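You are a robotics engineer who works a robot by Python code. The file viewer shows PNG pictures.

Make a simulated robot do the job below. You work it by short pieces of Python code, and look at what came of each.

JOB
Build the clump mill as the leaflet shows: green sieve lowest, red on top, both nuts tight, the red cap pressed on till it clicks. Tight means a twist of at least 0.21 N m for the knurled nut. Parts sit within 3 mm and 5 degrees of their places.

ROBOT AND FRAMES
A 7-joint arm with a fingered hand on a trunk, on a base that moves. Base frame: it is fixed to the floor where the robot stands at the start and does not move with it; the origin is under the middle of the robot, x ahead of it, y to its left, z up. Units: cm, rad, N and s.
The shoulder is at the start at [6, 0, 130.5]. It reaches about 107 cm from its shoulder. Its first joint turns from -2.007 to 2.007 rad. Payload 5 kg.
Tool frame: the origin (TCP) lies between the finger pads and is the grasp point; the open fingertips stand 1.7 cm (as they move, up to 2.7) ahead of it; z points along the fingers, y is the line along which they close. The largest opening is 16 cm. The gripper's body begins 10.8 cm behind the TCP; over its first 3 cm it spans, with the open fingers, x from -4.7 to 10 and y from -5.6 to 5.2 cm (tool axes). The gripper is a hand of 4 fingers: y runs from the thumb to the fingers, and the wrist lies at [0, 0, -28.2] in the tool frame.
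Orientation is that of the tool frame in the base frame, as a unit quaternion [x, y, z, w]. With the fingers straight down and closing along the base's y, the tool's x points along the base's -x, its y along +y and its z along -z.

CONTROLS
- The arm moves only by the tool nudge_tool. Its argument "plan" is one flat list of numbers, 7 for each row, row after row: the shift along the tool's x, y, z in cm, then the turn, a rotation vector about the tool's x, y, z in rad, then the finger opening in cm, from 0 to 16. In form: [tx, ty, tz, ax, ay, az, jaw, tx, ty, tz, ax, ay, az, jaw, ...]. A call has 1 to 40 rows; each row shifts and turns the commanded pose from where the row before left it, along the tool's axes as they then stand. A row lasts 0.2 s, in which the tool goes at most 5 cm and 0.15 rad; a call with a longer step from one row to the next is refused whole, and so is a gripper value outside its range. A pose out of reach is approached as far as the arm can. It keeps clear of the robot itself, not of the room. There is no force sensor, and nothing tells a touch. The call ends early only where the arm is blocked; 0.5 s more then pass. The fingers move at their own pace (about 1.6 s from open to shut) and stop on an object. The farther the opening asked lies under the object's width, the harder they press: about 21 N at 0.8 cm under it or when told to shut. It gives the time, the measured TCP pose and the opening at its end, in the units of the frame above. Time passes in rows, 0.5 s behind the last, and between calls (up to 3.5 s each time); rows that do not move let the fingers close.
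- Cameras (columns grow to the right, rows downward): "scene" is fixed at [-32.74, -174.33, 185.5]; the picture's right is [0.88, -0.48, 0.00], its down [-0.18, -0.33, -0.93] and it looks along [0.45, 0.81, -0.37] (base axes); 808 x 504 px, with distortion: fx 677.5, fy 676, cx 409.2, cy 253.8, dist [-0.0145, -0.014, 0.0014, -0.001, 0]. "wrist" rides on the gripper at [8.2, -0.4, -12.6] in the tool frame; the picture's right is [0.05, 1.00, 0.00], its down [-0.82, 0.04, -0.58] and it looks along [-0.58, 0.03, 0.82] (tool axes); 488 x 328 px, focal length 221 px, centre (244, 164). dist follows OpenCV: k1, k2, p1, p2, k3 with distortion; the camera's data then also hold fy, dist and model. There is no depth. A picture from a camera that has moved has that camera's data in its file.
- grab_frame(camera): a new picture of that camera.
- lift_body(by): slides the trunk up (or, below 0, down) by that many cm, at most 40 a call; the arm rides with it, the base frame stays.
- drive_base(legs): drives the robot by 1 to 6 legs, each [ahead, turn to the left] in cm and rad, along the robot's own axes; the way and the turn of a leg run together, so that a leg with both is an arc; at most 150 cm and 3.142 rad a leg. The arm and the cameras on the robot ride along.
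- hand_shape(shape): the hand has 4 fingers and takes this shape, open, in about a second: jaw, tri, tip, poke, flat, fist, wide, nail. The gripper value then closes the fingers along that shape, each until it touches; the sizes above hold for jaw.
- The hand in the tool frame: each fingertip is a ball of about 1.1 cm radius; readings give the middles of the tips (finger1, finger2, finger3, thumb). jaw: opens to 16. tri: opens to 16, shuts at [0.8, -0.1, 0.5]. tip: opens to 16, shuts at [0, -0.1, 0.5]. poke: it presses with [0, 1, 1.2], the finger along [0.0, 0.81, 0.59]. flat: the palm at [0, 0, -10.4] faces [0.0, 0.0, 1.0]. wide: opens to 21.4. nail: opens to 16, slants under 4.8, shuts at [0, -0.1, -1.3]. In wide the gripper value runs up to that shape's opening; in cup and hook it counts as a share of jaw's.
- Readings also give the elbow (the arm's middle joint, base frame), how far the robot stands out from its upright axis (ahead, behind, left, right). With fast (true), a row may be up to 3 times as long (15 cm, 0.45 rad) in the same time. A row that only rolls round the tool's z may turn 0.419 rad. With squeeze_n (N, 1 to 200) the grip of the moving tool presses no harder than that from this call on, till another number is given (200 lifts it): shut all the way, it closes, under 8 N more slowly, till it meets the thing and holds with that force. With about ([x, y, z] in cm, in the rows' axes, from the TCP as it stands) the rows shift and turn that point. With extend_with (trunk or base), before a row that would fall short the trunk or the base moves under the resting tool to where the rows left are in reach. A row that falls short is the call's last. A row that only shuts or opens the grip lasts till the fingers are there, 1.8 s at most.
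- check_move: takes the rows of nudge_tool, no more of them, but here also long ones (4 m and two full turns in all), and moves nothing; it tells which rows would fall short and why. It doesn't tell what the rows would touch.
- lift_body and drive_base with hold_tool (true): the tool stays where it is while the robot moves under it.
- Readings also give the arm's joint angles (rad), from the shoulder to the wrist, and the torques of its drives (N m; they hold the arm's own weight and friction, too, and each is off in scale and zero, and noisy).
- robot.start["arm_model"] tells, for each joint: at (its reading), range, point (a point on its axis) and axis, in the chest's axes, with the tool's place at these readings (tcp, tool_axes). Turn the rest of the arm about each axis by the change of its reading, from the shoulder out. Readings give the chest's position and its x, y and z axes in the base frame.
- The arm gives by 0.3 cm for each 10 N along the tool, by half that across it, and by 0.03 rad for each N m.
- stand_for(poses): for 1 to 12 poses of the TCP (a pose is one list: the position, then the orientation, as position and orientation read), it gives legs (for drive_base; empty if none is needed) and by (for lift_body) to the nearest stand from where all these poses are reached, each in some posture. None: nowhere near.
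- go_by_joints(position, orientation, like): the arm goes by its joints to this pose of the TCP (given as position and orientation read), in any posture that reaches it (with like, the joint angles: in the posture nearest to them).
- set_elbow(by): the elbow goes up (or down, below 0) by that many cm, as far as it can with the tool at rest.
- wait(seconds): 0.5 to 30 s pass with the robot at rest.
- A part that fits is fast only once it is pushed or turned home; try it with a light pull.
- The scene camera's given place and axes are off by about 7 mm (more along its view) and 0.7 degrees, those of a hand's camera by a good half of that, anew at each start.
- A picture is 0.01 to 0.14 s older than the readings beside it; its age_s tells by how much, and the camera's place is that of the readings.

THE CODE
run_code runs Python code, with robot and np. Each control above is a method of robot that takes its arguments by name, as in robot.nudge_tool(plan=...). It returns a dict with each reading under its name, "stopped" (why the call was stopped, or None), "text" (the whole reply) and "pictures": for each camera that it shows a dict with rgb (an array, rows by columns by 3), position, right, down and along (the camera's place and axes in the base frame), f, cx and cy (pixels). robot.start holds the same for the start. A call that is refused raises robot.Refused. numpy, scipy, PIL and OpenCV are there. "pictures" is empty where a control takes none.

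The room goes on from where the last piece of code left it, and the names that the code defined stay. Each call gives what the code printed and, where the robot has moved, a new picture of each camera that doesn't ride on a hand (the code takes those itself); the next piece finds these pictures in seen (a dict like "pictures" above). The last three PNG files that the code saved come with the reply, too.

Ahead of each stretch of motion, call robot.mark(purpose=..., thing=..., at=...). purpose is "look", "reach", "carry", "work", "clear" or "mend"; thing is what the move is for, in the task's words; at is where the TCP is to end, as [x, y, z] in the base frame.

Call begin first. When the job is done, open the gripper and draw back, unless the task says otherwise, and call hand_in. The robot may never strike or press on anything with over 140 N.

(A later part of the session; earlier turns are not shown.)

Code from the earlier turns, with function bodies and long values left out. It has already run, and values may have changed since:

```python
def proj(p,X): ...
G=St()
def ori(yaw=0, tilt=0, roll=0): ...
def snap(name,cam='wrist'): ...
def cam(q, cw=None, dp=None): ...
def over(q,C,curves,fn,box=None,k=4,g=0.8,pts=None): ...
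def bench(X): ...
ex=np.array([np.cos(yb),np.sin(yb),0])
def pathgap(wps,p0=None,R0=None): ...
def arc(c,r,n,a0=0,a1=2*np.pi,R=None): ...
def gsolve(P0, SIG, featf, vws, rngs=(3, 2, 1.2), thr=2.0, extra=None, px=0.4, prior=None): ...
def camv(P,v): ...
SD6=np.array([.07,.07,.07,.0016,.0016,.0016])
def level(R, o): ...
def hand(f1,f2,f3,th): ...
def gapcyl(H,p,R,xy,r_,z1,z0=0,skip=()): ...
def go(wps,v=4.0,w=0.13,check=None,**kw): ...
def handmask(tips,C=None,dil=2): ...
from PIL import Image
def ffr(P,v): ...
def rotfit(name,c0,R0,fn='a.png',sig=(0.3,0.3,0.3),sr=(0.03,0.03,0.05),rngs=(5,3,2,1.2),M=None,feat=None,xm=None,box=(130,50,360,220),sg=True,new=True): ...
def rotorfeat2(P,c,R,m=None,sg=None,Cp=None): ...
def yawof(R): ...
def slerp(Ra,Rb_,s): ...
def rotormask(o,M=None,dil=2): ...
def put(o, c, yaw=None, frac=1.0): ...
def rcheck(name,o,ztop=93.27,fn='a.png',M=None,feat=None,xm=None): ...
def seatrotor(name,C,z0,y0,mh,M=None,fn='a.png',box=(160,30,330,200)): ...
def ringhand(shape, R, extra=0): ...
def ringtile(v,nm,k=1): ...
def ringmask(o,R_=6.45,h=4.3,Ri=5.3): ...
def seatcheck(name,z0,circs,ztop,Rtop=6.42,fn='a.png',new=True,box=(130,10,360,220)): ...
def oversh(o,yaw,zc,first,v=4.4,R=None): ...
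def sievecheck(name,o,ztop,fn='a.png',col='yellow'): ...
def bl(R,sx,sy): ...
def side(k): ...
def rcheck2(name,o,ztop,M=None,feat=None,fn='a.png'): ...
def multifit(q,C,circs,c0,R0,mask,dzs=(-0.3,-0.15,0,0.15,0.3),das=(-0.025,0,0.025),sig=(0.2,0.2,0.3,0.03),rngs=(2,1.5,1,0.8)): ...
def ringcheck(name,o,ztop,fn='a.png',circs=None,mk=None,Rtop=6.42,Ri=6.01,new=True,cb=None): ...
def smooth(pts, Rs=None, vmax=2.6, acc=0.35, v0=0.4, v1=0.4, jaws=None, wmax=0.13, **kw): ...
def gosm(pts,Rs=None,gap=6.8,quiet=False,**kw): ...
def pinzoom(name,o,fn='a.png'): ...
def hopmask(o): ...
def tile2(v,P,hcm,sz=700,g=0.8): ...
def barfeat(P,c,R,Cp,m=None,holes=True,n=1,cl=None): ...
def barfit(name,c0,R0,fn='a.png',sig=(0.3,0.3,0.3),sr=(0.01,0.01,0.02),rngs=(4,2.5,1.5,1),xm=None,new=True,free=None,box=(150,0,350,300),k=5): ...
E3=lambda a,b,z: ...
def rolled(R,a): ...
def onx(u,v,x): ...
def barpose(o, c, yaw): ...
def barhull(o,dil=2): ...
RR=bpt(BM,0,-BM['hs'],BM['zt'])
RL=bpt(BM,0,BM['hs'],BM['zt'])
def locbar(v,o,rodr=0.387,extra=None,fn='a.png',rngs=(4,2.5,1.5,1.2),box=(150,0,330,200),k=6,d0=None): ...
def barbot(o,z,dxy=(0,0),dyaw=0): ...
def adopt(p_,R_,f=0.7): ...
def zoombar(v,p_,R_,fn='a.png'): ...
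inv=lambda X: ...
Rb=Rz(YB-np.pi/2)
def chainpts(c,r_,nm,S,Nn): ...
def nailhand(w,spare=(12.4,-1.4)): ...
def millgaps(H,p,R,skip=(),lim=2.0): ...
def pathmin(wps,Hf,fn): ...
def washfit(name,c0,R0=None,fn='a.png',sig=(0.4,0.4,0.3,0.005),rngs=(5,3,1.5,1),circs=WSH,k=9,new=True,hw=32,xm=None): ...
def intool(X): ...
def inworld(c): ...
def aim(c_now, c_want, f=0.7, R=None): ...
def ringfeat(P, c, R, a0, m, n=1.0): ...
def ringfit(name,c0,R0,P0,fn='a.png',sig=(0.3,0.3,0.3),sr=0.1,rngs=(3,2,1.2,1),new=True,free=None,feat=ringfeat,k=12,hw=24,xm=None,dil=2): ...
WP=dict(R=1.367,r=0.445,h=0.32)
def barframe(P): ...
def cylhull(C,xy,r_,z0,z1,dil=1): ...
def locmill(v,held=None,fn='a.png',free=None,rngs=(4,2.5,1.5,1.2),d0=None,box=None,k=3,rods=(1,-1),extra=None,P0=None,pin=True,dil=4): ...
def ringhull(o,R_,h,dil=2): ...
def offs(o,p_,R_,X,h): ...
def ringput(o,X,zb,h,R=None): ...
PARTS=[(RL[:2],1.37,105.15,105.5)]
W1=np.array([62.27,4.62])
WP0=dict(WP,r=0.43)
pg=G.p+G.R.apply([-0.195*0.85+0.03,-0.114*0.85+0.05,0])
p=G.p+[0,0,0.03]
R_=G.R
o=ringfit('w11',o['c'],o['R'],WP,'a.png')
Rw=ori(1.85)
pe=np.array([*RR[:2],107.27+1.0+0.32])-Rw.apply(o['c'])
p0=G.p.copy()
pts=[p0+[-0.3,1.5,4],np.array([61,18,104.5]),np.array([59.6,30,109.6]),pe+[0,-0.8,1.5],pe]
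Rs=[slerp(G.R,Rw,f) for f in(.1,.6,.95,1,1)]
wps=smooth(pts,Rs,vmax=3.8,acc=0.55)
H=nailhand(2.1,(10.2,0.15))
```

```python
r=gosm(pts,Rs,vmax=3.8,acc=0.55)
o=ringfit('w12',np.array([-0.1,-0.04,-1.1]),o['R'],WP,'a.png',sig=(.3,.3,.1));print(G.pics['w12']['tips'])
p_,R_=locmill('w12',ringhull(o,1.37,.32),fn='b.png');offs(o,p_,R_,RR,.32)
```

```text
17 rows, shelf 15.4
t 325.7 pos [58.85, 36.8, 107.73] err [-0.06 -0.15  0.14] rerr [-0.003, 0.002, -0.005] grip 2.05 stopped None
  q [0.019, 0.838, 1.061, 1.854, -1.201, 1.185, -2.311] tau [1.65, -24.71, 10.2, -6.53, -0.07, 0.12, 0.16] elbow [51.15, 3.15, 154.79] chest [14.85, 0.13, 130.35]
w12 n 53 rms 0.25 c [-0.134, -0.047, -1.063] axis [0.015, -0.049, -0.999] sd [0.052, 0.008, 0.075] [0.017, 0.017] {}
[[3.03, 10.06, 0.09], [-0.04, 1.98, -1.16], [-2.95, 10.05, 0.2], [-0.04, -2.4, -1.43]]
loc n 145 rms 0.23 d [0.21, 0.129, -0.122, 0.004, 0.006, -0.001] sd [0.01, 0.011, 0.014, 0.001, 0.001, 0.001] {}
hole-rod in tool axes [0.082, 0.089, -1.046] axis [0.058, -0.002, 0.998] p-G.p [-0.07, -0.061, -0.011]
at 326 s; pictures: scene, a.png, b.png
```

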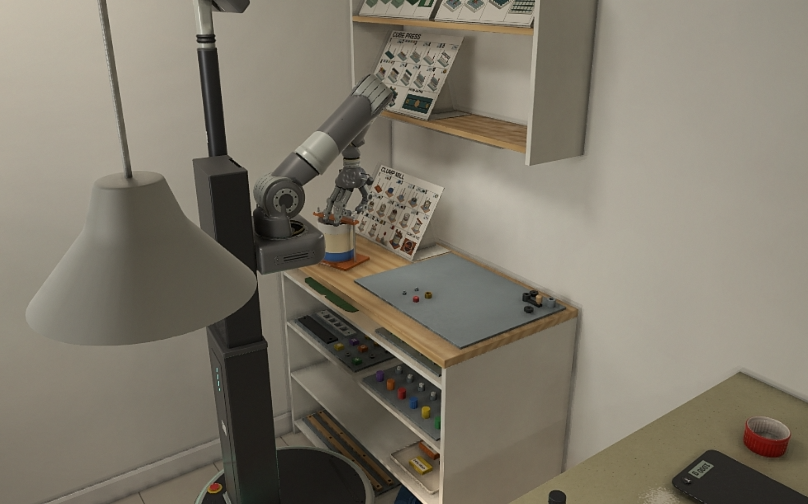

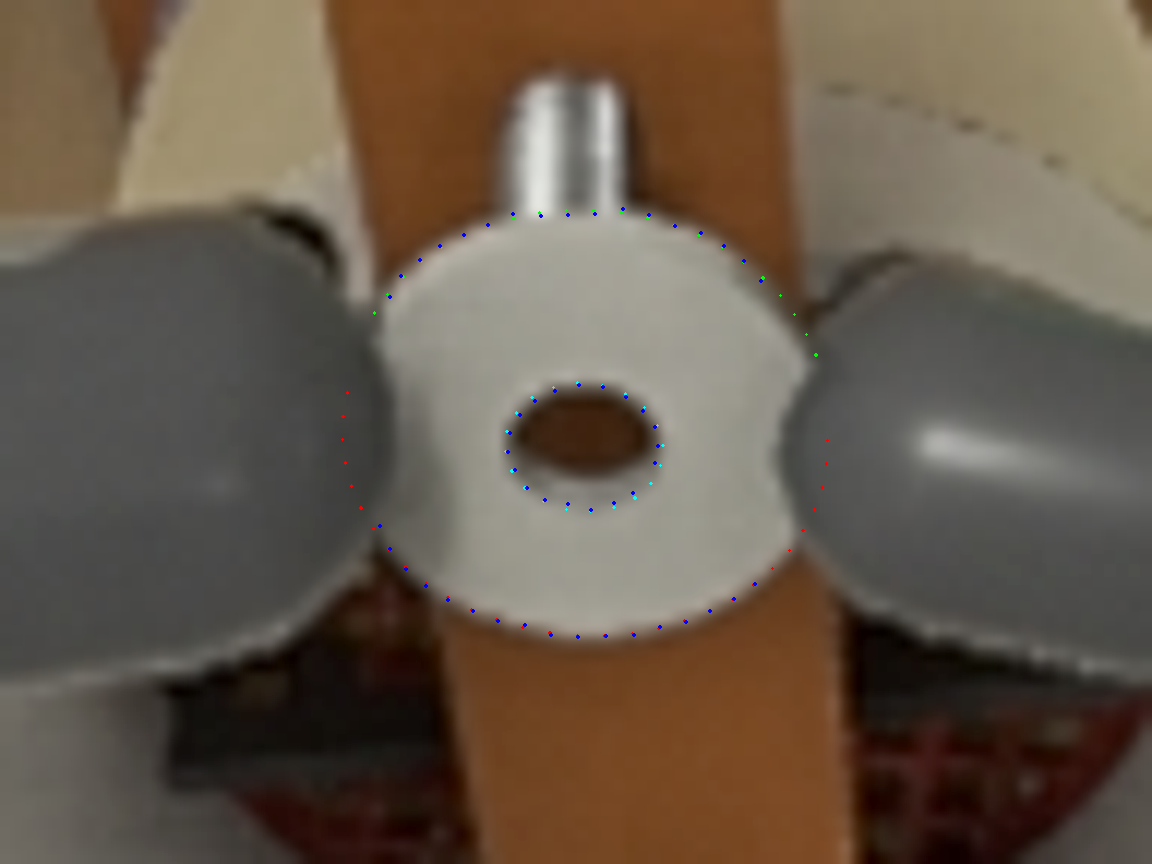

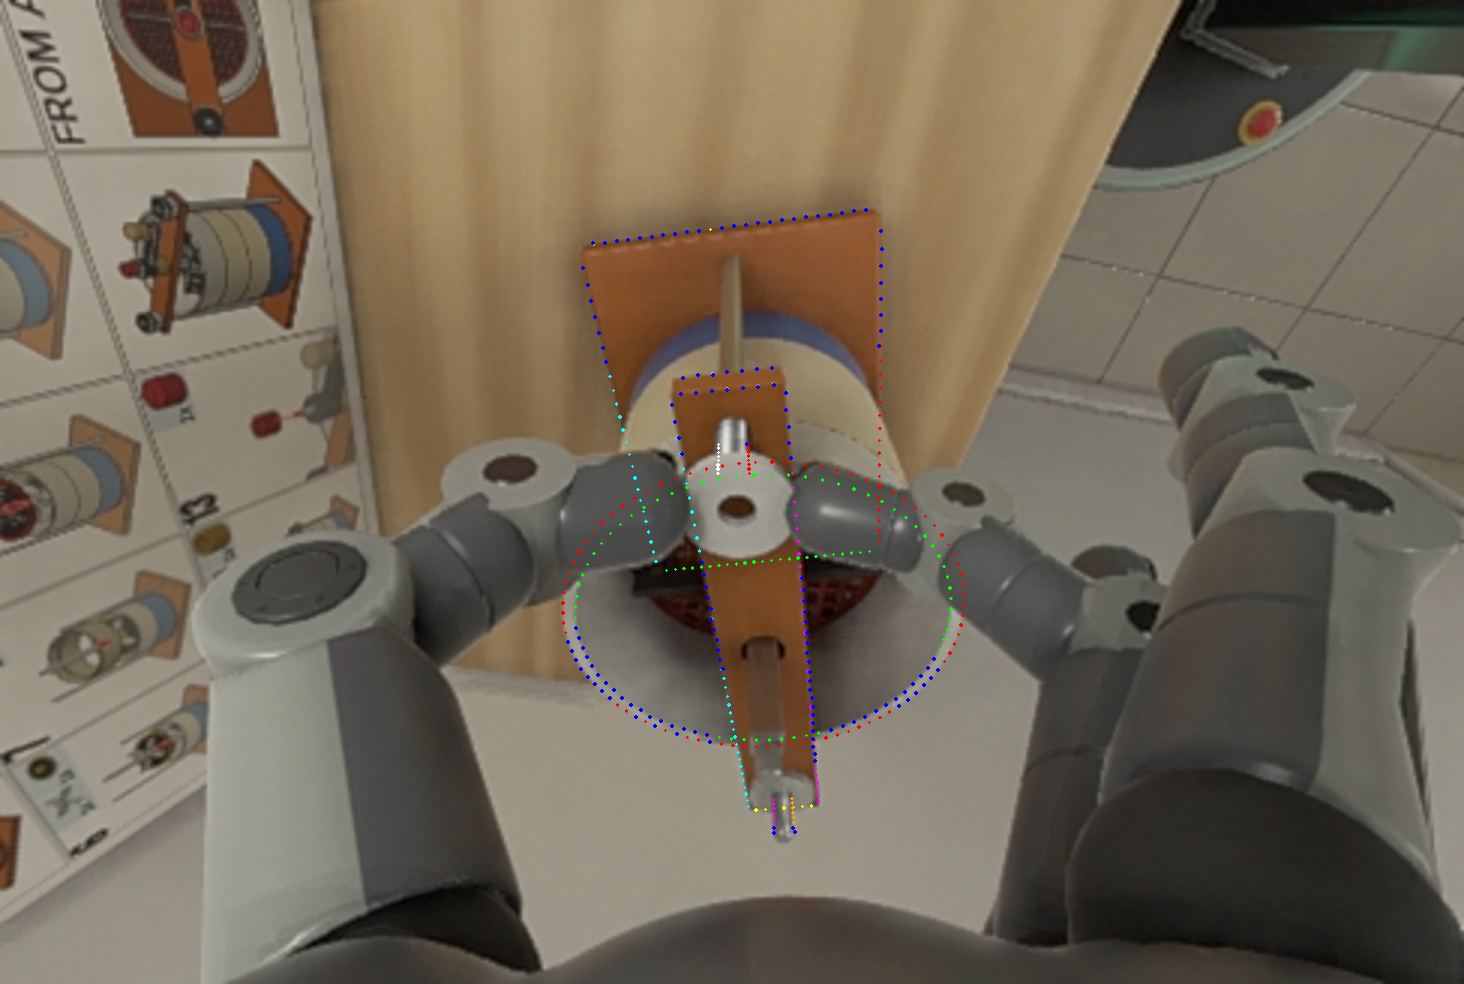

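```python
adopt(p_,R_,0.75)
R1=slerp(G.R,level(G.R,o),0.4)
r=go([(ringput(o,RR,107.6,.32,R1),R1,0,0.4),(ringput(o,RR,106.8,.32,R1),R1,0,0.25)])
o=ringfit('w13',o['c'],o['R'],WP,'a.png');print(G.pics['w13']['tips'])
p_,R_=locmill('w13',ringhull(o,1.37,.32),fn=None);offs(o,p_,R_,RR,.32)
```

```text
t 327.2 pos [58.85, 36.8, 106.23] err [-0.07 -0.19  0.17] rerr [0.002, -0.007, -0.005] grip 2.05 stopped None
  q [0.0, 0.846, 1.035, 1.873, -1.234, 1.138, -2.253] tau [0.61, -24.28, 9.64, -6.1, -0.1, 0.01, 0.11] elbow [51.08, 3.68, 154.61] chest [14.87, 0.13, 130.34]
w13 n 51 rms 0.2 c [-0.165, -0.05, -1.007] axis [0.031, -0.044, -0.999] sd [0.068, 0.008, 0.099] [0.02, 0.019] {}
[[3.03, 10.06, 0.09], [-0.04, 1.98, -1.16], [-2.95, 10.05, 0.2], [-0.04, -2.4, -1.43]]
loc n 152 rms 0.26 d [0.155, 0.009, -0.147, 0.005, 0.005, 0.001] sd [0.01, 0.01, 0.012, 0.001, 0.001, 0.001] {}
hole-rod in tool axes [-0.07, -0.027, 0.525] axis [0.032, -0.02, 0.999] p-G.p [0.02, 0.041, 0.003]
at 327 s; pictures: scene, a.png
```

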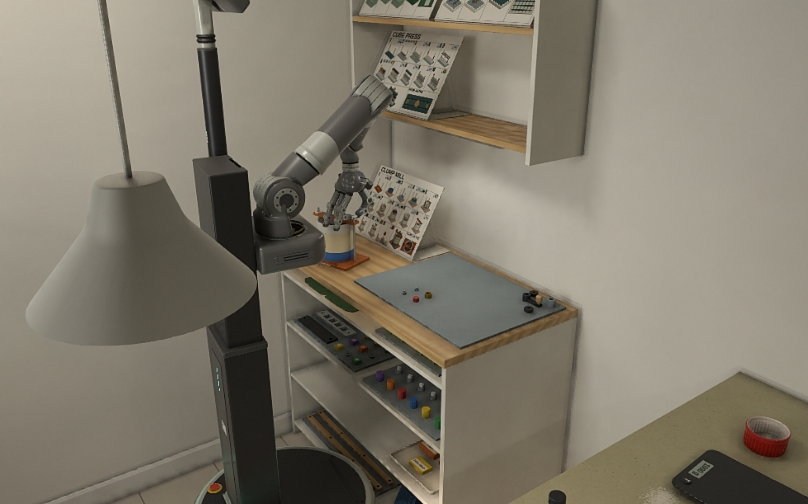

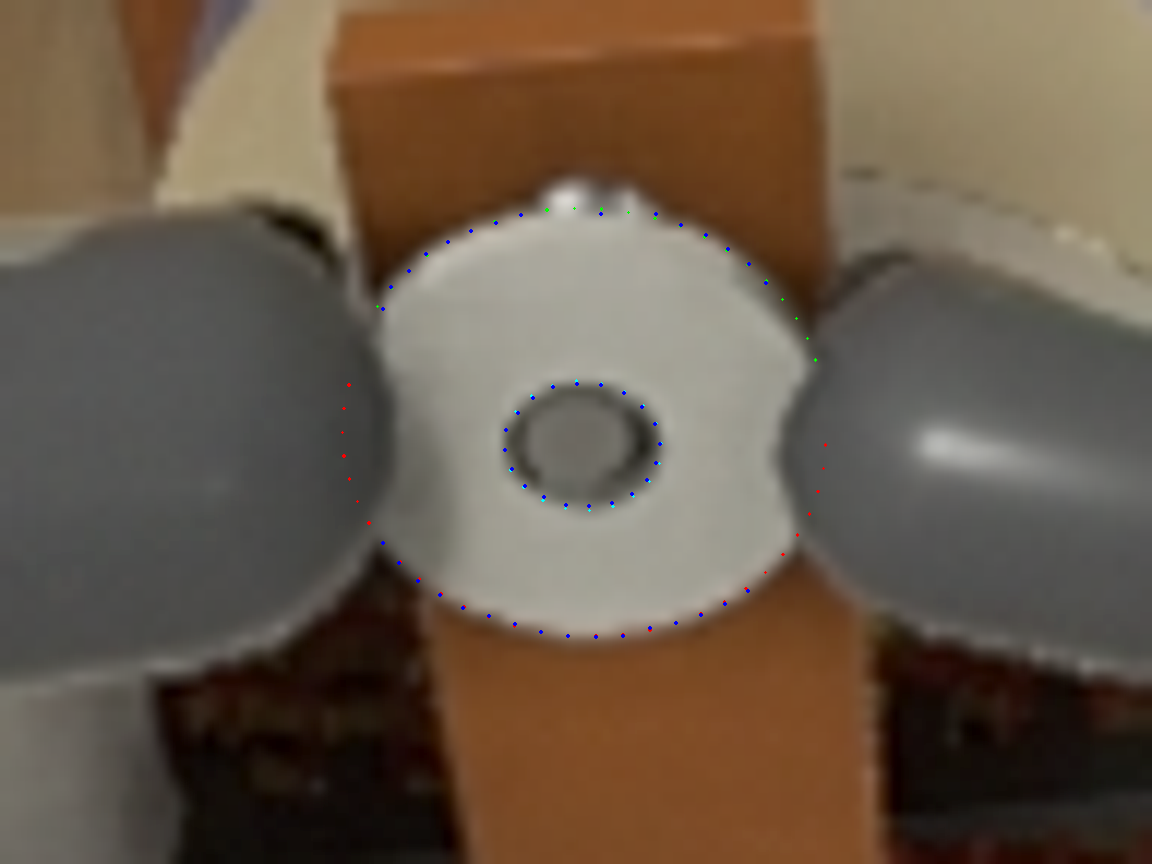

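```python
adopt(p_,R_,0.6)
p=G.p+[0,0,-0.75];R1=G.R
r=go([(p,R1,0,0.38)],quiet=True)
robot.mark(purpose='clear',thing='washer',at=[60,32,109])
r=go([(p,R1,3.9)])
q=snap('w14');print(q['tips'])
Image.fromarray(q['rgb']).crop((194,120,294,200)).resize((1200,960),Image.LANCZOS).save('a.png')
PARTS.append((RR[:2],1.37,105.15,105.5))
L_=[]
for v,q in G.pics.items():
    try: C=cam(q)
    except Exception: continue
    P_=np.array([95,-21,89.6]);d=(P_-C['position'])@C['along']
    if d>0:
        uv=proj(C,P_[None])[0]
        if 25<uv[0]<463 and 20<uv[1]<308: L_.append((round(float(np.linalg.norm(P_-C['position'])),1),v,uv.round().tolist()))
print(sorted(L_)[:14])
```

```text
t 329.3 pos [58.96, 36.83, 105.54] err [ 0.03 -0.18  0.23] rerr [0.002, -0.008, -0.004] grip 3.75 stopped None
  q [-0.003, 0.855, 1.025, 1.876, -1.241, 1.126, -2.243] tau [0.52, -24.6, 10.45, -6.13, -0.05, 0.2, 0.05] elbow [51.33, 3.73, 154.34] chest [14.86, 0.13, 130.34]
[[2.99, 12.5, -1.36], [0.02, 2.99, -1.16], [-3.08, 12.23, -1.46], [0.02, -3.2, -1.45]]
[(25.0, 'g2b', [124.0, 195.0]), (26.2, 'g2a', [129.0, 185.0]), (27.4, 'r2c', [247.0, 260.0]), (27.6, 'r2b', [246.0, 253.0]), (28.2, 'g2c', [134.0, 191.0]), (28.6, 'r2d', [245.0, 240.0]), (29.6, 'K', [286.0, 87.0]), (30.8, 'y3', [192.0, 292.0]), (31.1, 'y2', [193.0, 293.0]), (31.9, 'y1', [198.0, 280.0]), (32.4, 'r2a', [247.0, 211.0]), (32.4, 'y4', [198.0, 266.0]), (37.9, 'g1b', [73.0, 254.0]), (38.3, 'g1a', [76.0, 251.0])]
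at 329 s; pictures: scene, a.png
```

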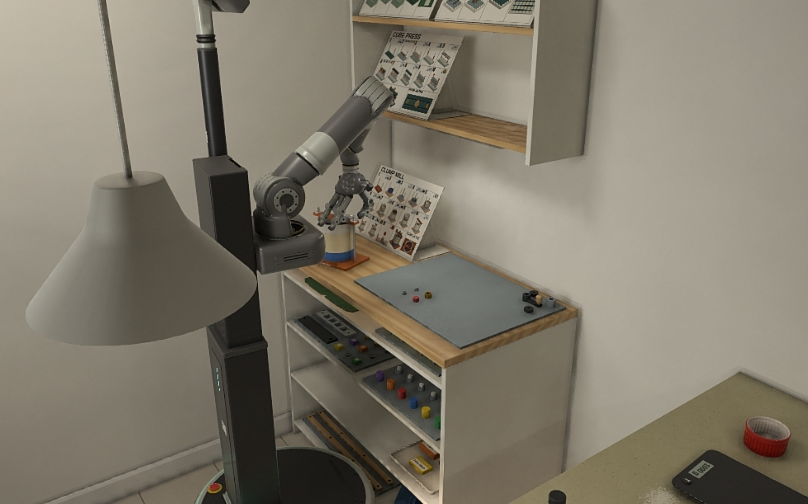

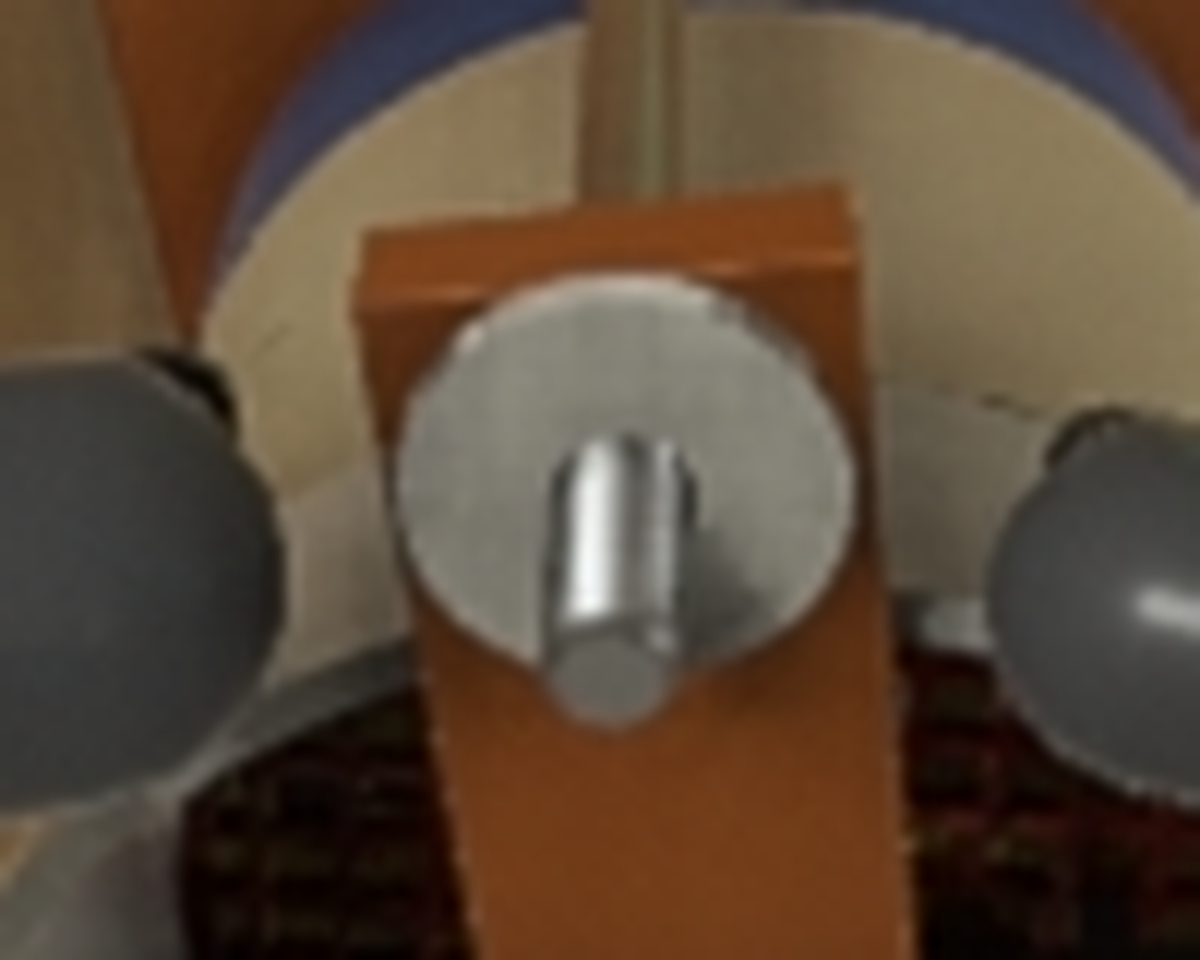

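```python
def tile(v,P_,hcm,S=520,g=0.6):
    q=G.pics[v];C=cam(q);P_=np.array(P_,float);uv=proj(C,P_[None])[0];d=(P_-C['position'])@C['along'];h=hcm*221/d
    im=(255*(q['rgb']/255.)**g).astype(np.uint8)
    return Image.fromarray(im).transform((S,S),Image.EXTENT,(uv[0]-h,uv[1]-h,uv[0]+h,uv[1]+h),Image.BICUBIC)
def sheet(ims,fn,n=3):
    S=ims[0].size[0];W=Image.new('RGB',(S*n,S*((len(ims)+n-1)//n)))
    for i,im in enumerate(ims): W.paste(im,(S*(i%n),S*(i//n)))
    W.save(fn)
sheet([tile(v,[95,-21,89.8],9) for v in['K','r2a','r2c','y1','g2a','r2d']],'a.png')
q=G.pics['w14'];Image.fromarray(q['rgb']).crop((0,0,135,328)).rotate(-90,expand=True).resize((1640,675),Image.LANCZOS).save('b.png')
print(bench([90.55,-25.41,0]),bench([99.19,-16.84,0]),bench([95.05,-18.21,0]),bench([95.48,-23.83,0]),bench([99.63,-25.25,0]))
```

```text
[ 86.69 -36.46   0.  ] [ 96.33 -29.03   0.  ] [ 92.05 -29.87   0.  ] [ 91.78 -35.5    0.  ] [ 95.72 -37.43   0.  ]
at 329 s; pictures: a.png, b.png
```

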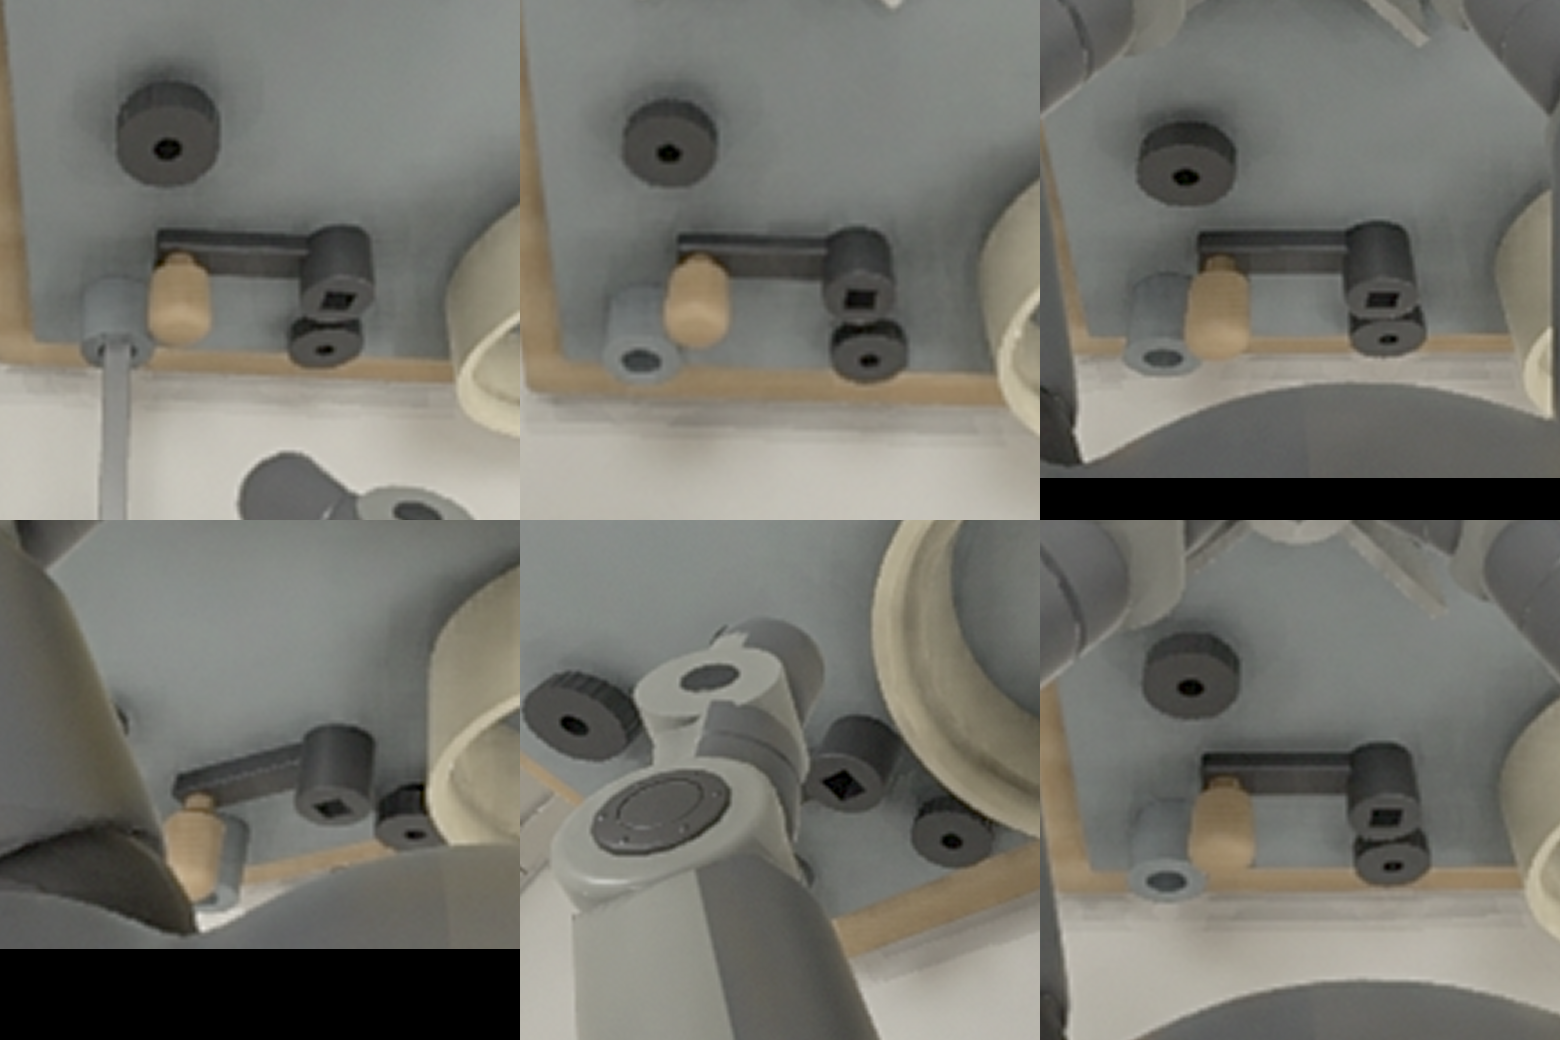

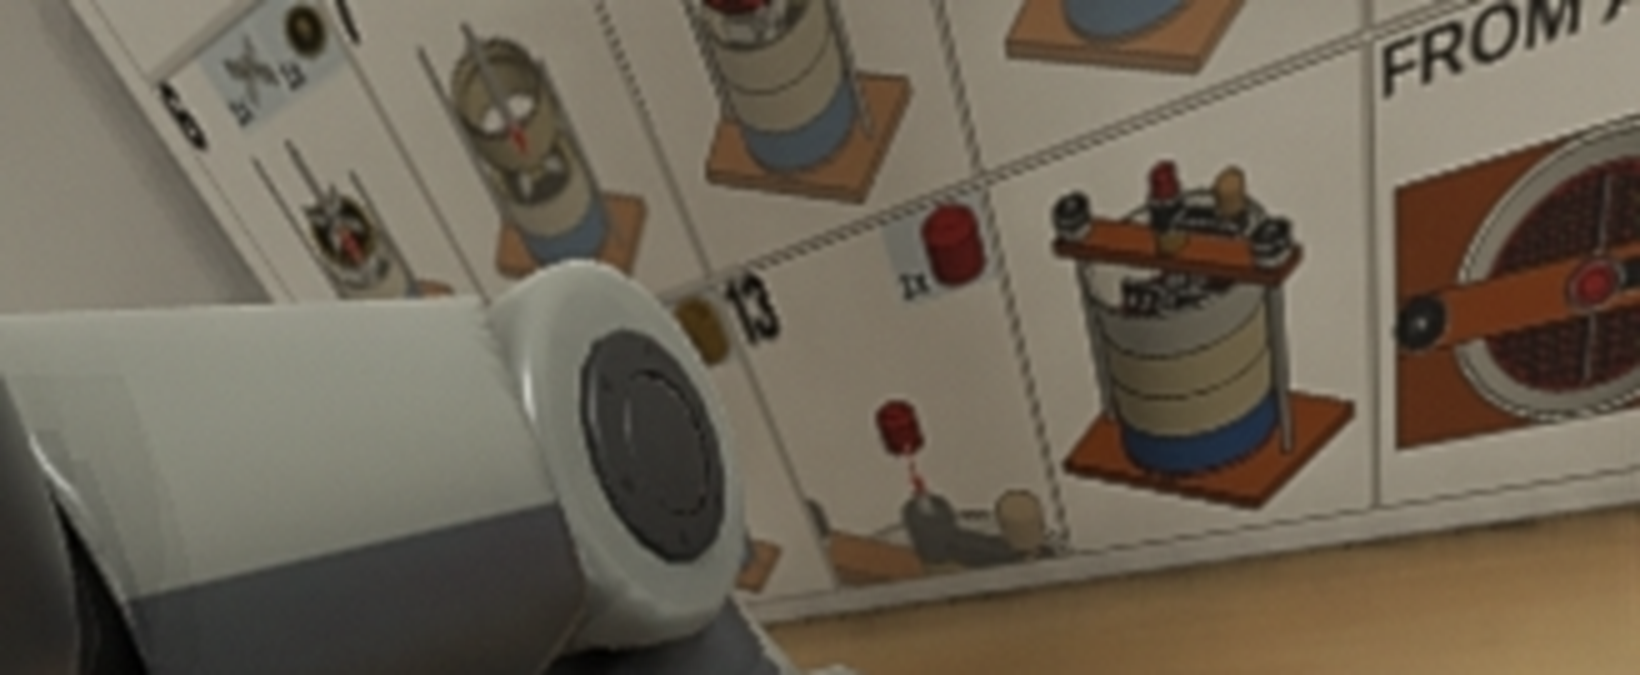

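```python
VS=['K','r2a','r2b','r2c','r2d','g2a','g2b']
def nutfeat(C,c,Rn,h,r_,m,a0=None):
    if a0 is None: d=C['position']-c;a0=np.arctan2(d[1],d[0])
    return [(*arc(c,Rn,30),None,m),(*arc(c-[0,0,h],Rn,14,a0-1.1,a0+1.1),None,m),(*arc(c,r_,10),None,m)]
MS={v:handmask(G.pics[v]['tips'],dil=3) for v in VS}
def ff(P,v):
    C=camv(P,v);c=np.array([*P['n1'],88.7+P['h']]);return C,nutfeat(C,c,P['R'],P['h'],P['r'],MS[v])
P0=dict(n1=np.array([90.55,-25.41]),h=1.3,R=1.5,r=0.42,**{'d'+v:np.zeros(6) for v in VS})
P=gsolve(P0,dict(n1=0.4,h=0.3,R=0.15,r=0.1,**{'d'+v:SD6 for v in VS}),ff,VS,rngs=(3,2,1.2))
print(P['_n'],P['_rms'],P['n1'],P['h'],P['R'],P['r'],P['_sd']['h'],P['_sd']['R'])
ims=[]
for v in VS[:6]:
    C,F=ff(P,v);u,w=proj(C,np.array([[*P['n1'],89.5]]))[0];over(G.pics[v],C,[f[0] for f in F],'t.png',(int(u-20),int(w-20),int(u+20),int(w+20)),12,pts=P['_pts'][v]);ims.append(Image.open('t.png').convert('RGB').copy())
sheet(ims,'a.png');import os;os.remove('t.png')
```

```text
295 0.15163853791561635 [ 90.51 -25.4 ] 1.4451552147923017 1.4775466013188718 0.4040995119741583 0.011950554229699697 0.004426015709649474
at 329 s; pictures: a.png
```

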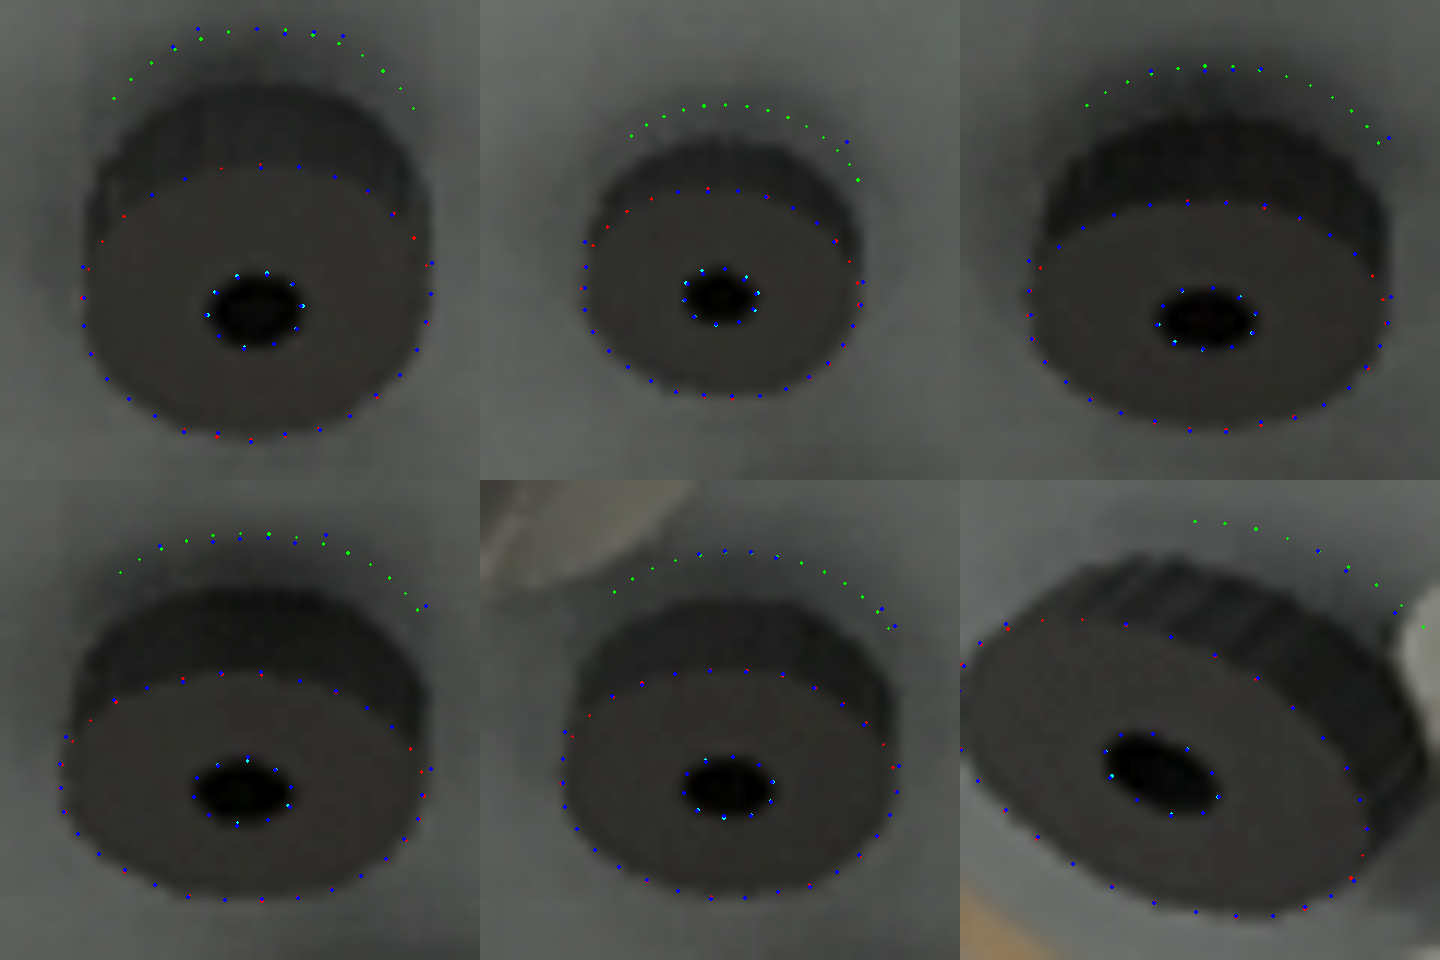

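```python
def jawhand(w,side=None):
    s_=w/2+1.0 if side is None else side
    return hand(s_,w/2+1.0,s_,w/2+1.25)
N1=np.array([90.55,-25.42]);N2=np.array([99.19,-16.84]);CRH=np.array([95.05,-18.21]);CRK=np.array([95.48,-23.83]);HOL=np.array([99.63,-25.25])
def fargaps(H,p,R,skip=()):
    ob=dict(nut1=(N1,1.5,90.1),nut2=(N2,1.5,90.1),hub=(CRH,1.25,90.9),knob=(CRK,1.1,92.7),holder=(HOL,1.35,90.9),**{'arm%d'%i:(CRH+(CRK-CRH)*t,0.7,89.7) for i,t in enumerate(np.linspace(0.2,1.1,6))})
    g={k:gapcyl(H,p,R,*v) for k,v in ob.items() if k not in skip and not(k[:3]=='arm' and 'hub' in skip)}
    X=np.array(p)+R.apply(H[0][:,:3]);d=102.5-X[:,:2]@np.array(ex)[:2]-H[0][:,3];g['wall']=(round(float(d.min()),1),str(H[1][d.argmin()]))
    return {k:v for k,v in g.items() if v[0]<1.6}
for y_ in(0.4,0.7,1.0): print(y_,fargaps(jawhand(4.4),[*N1,90.7],ori(y_),skip=('nut1',)),fargaps(jawhand(2.6,1.1),[*N1,90.7],ori(y_),skip=('nut1',)))
for y_ in(-0.5,-0.3,-0.1,0.1):
  for t_ in(0,0.08): print('n2',y_,t_,fargaps(jawhand(4.2),[*N2,90.7],ori(y_,t_),skip=('nut2','nut1')),fargaps(jawhand(2.6,1.1),[*N2,90.7],ori(y_,t_),skip=('nut2','nut1')))
for X in(RL,RR):
    w_=[(np.array([*X[:2],107.3]),ori(y_),0) for y_ in np.arange(2.5,-3.4,-0.1)]
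    print(pathmin(w_,jawhand(4.2),lambda H,p,R:millgaps(H,p,R,skip=('rodL','rodR'))),pathmin(w_,jawhand(2.6,1.1),lambda H,p,R:millgaps(H,p,R,skip=('rodL','rodR'))))
```

```text
0.4 {'arm1': (1.5, 'f3'), 'arm2': (1.5, 'f3')} {'knob': (0.5, 'f3'), 'arm2': (1.3, 'f3'), 'arm3': (0.9, 'f3'), 'arm4': (0.8, 'f3'), 'arm5': (1.1, 'f3')}
0.7 {} {'knob': (1.3, 'f3'), 'arm3': (1.5, 'f3')}
1.0 {} {}
n2 -0.5 0 {'hub': (0.6, 'th'), 'knob': (0.7, 'th'), 'arm0': (0.8, 'th'), 'arm1': (0.7, 'th'), 'arm2': (1.0, 'th'), 'wall': (-1.1, 'f3')} {'hub': (0.6, 'th'), 'knob': (1.1, 'th'), 'arm0': (1.1, 'th'), 'arm1': (1.3, 'th'), 'wall': (-0.7, 'body')}
n2 -0.5 0.08 {'hub': (0.6, 'th'), 'knob': (0.7, 'th'), 'arm0': (0.8, 'th'), 'arm1': (0.8, 'th'), 'arm2': (1.0, 'th'), 'wall': (-0.7, 'f3')} {'hub': (0.5, 'th'), 'knob': (1.1, 'th'), 'arm0': (1.1, 'th'), 'arm1': (1.2, 'th'), 'wall': (-0.2, 'f3')}
n2 -0.3 0 {'hub': (1.3, 'th'), 'knob': (0.9, 'th'), 'arm0': (1.4, 'th'), 'arm1': (1.3, 'th'), 'arm2': (1.4, 'th'), 'wall': (-0.3, 'body')} {'hub': (1.2, 'th'), 'knob': (1.2, 'th'), 'wall': (-0.3, 'body')}
n2 -0.3 0.08 {'hub': (1.3, 'th'), 'knob': (0.8, 'th'), 'arm0': (1.4, 'th'), 'arm1': (1.3, 'th'), 'arm2': (1.4, 'th'), 'wall': (0.1, 'f3')} {'hub': (1.1, 'th'), 'knob': (1.1, 'th'), 'wall': (0.5, 'f3')}
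n2 -0.1 0 {'knob': (1.5, 'th'), 'wall': (0.2, 'wrist')} {'hub': (0.7, 'f1'), 'wall': (0.2, 'wrist')}
n2 -0.1 0.08 {'knob': (1.3, 'th'), 'wall': (1.0, 'f3')} {'hub': (0.7, 'f1'), 'wall': (1.2, 'body')}
n2 0.1 0 {'wall': (0.2, 'wrist')} {'hub': (0.1, 'f1'), 'wall': (0.2, 'wrist')}
n2 0.1 0.08 {} {'hub': (0.1, 'f1')}
{'stack': (1.4, 'f1', 0), 'bar': (0.4, 'f1', 0), 'shaft': (0.5, 'f3', 47)} {'stack': (1.4, 'f1', 0), 'bar': (0.4, 'f1', 0), 'shaft': (1.4, 'f3', 46)}
{'stack': (1.4, 'f3', 3), 'bar': (0.4, 'f3', 9), 'shaft': (0.5, 'f3', 15)} {'stack': (1.4, 'f3', 0), 'bar': (0.4, 'f3', 4), 'shaft': (1.4, 'f3', 14)}
at 329 s; pictures: none, as the robot has not moved
```

```python
p0=G.p.copy();al=Rb.apply([0,1,0])
pts=[p0-1.0*al+[0,0,2.2],p0-9*al+[0,0,2.6]]
wps=smooth(pts,[G.R,G.R],jaws=[3.9,3.9],vmax=3.5,acc=1.2);print(pathmin(wps,nailhand(3.9),millgaps),millgaps(hand(12.3,12.3,12.3,9.3),pts[-1],G.R))
r=gosm(pts,[G.R,ori(1.75)],jaws=[3.9,3.9],vmax=3.5,acc=1.2,quiet=True)
robot.mark(purpose='reach',thing='knurled nut',at=[*N1.round(1),90.7])
r=robot.hand_shape(shape='jaw');G.last=r;G.jaw=16
Rn=ori(0.9)
pts=[np.array([69,14,103]),np.array([80,-9,97.5]),np.array([*N1,95.2])+[-1.5,2,0],np.array([*N1,93.2])]
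Rs=[slerp(G.R,Rn,f) for f in(.3,.75,1,1)]
r=gosm(pts,Rs,jaws=[11,6,4.4,4.4],vmax=4.9,acc=1.0)
NP=dict(R=1.48,r=0.405,h=0.85)
def nutfeat2(P,c,R,a0,m,n=1.0):
    return ringfeat(P,c,R,a0,m)+[(*arc(c,P['R'],12,a0-1.0,a0+1.0,R=R),None,m)]
o=ringfit('n1',intool([*N1,90.1]),G.R.inv(),NP,'a.png',sig=(.4,.4,.15),sr=0.003,rngs=(7,4,2,1.2),feat=nutfeat2,free=dict(h=0.1),hw=32,k=9);print(inworld(o['c']),G.pics['n1']['tips'])
Image.fromarray((255*(G.pics['n1']['rgb']/255.)**0.6).astype(np.uint8)).resize((1464,984),Image.LANCZOS).save('b.png')
```

```text
{'rodR': (1.6, 'th', 0), 'bar': (1.16, 'f2', 0)} {}
6 rows, shelf 12.9
18 rows, shelf 9.8
t 335.9 pos [90.75, -25.64, 93.92] err [ 0.2  -0.22  0.72] rerr [-0.0, -0.004, -0.002] grip 4.27 stopped None
  q [0.609, 1.358, 0.668, 0.815, -1.107, 1.346, -2.936] tau [1.02, -38.03, 7.1, -8.41, 0.0, 0.06, 0.12] elbow [53.95, -19.71, 135.68] chest [14.86, 0.09, 130.4]
n1 n 71 rms 0.26 c [-0.008, 0.317, 3.714] axis [0.0, 0.0, -1.0] sd [0.041, 0.008, 0.071] [0.003, 0.003] {'h': 0.92}
[ 90.52 -25.44  90.2 ] [[2.96, 3.31, 0.57], [0.03, 3.28, 0.6], [-3.04, 3.22, 0.73], [0.01, -3.49, 0.5]]
at 336 s; pictures: scene, a.png, b.png
```

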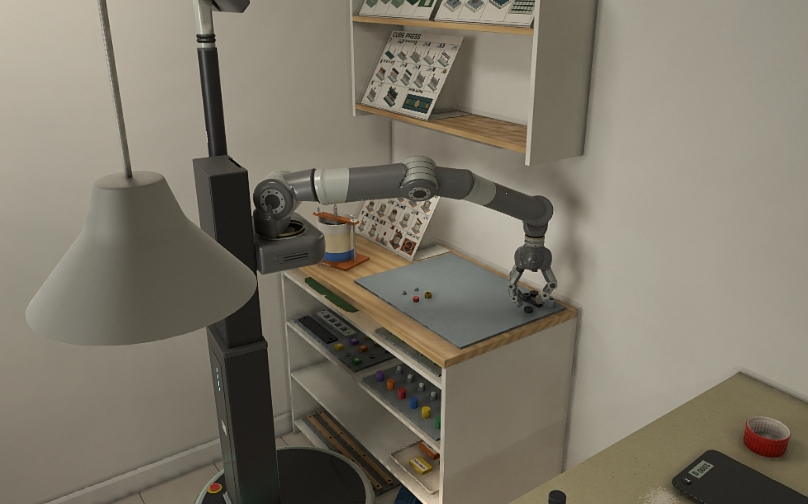

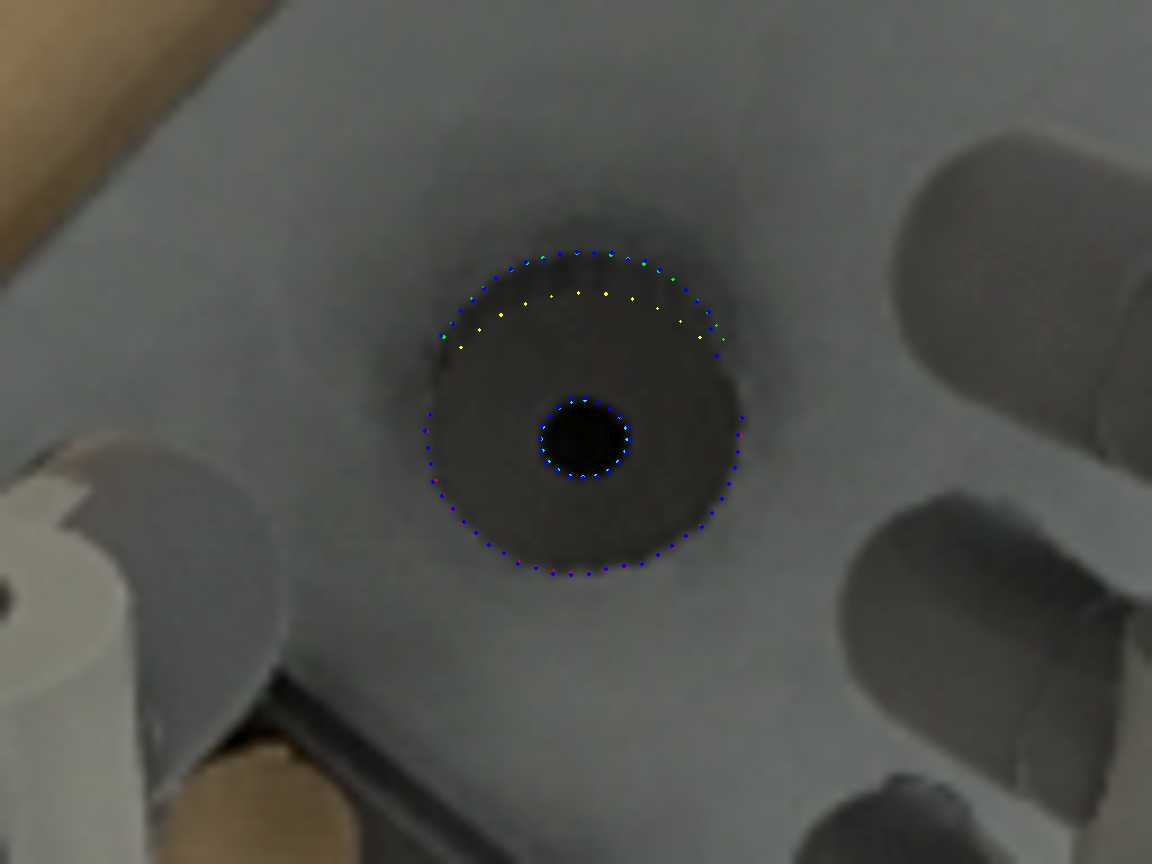

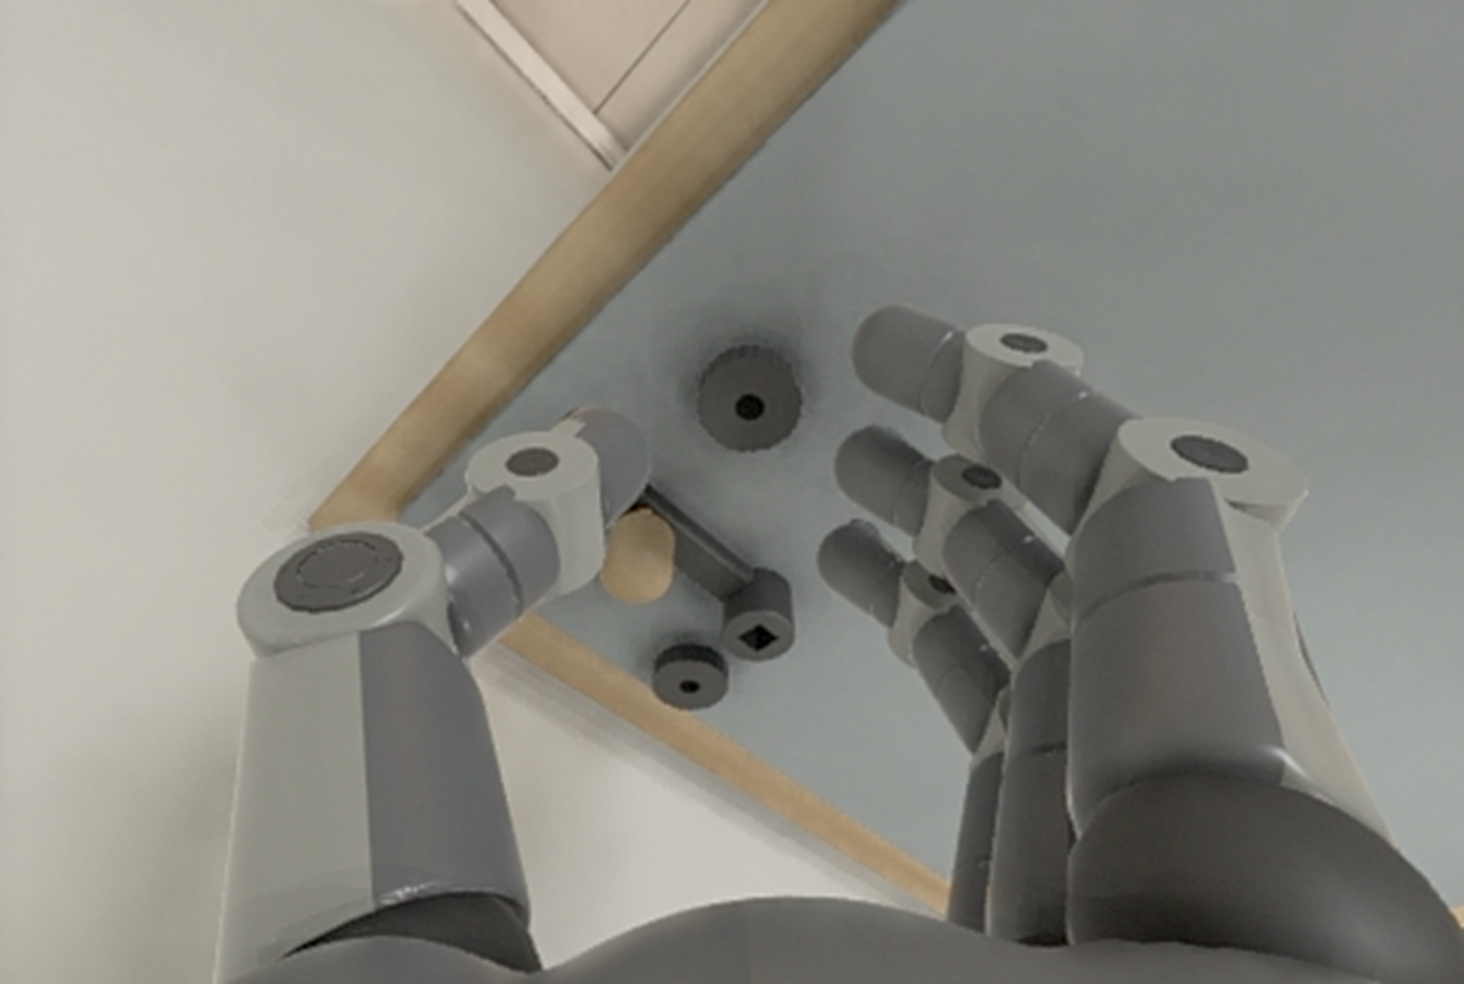

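```python
Rn=ori(0.8);p=aim(o['c'],[0,-0.05,1.4],0.3,Rn);print(p)
r=go([(p,Rn,4.4,0.9)])
o=ringfit('n2',intool(inworld(o['c']) if False else [90.52,-25.44,90.15]),G.R.inv(),dict(NP,h=0.9),'a.png',sig=(.4,.4,.3),sr=0.003,rngs=(6,4,2,1.2),feat=nutfeat2,free=dict(h=0.1),hw=32,k=9);print(inworld(o['c']),G.pics['n2']['tips'])
```

```text
[ 90.43 -25.34  91.39]
t 337.0 pos [90.53, -25.54, 91.99] err [ 0.1 -0.2  0.6] rerr [-0.004, -0.01, 0.001] grip 4.27 stopped None
  q [0.616, 1.391, 0.691, 0.817, -1.14, 1.316, -2.81] tau [0.15, -38.06, 6.82, -7.88, 0.07, 0.2, 0.15] elbow [53.69, -20.16, 134.77] chest [14.87, -0.09, 130.76]
n2 n 64 rms 0.27 c [0.069, 0.149, 1.871] axis [0.0, -0.0, -1.0] sd [0.047, 0.007, 0.072] [0.003, 0.003] {'h': 0.88}
[ 90.39 -25.49  90.12] [[2.96, 3.31, 0.57], [0.03, 3.28, 0.6], [-3.04, 3.22, 0.73], [0.01, -3.49, 0.5]]
at 337 s; pictures: scene, a.png
```

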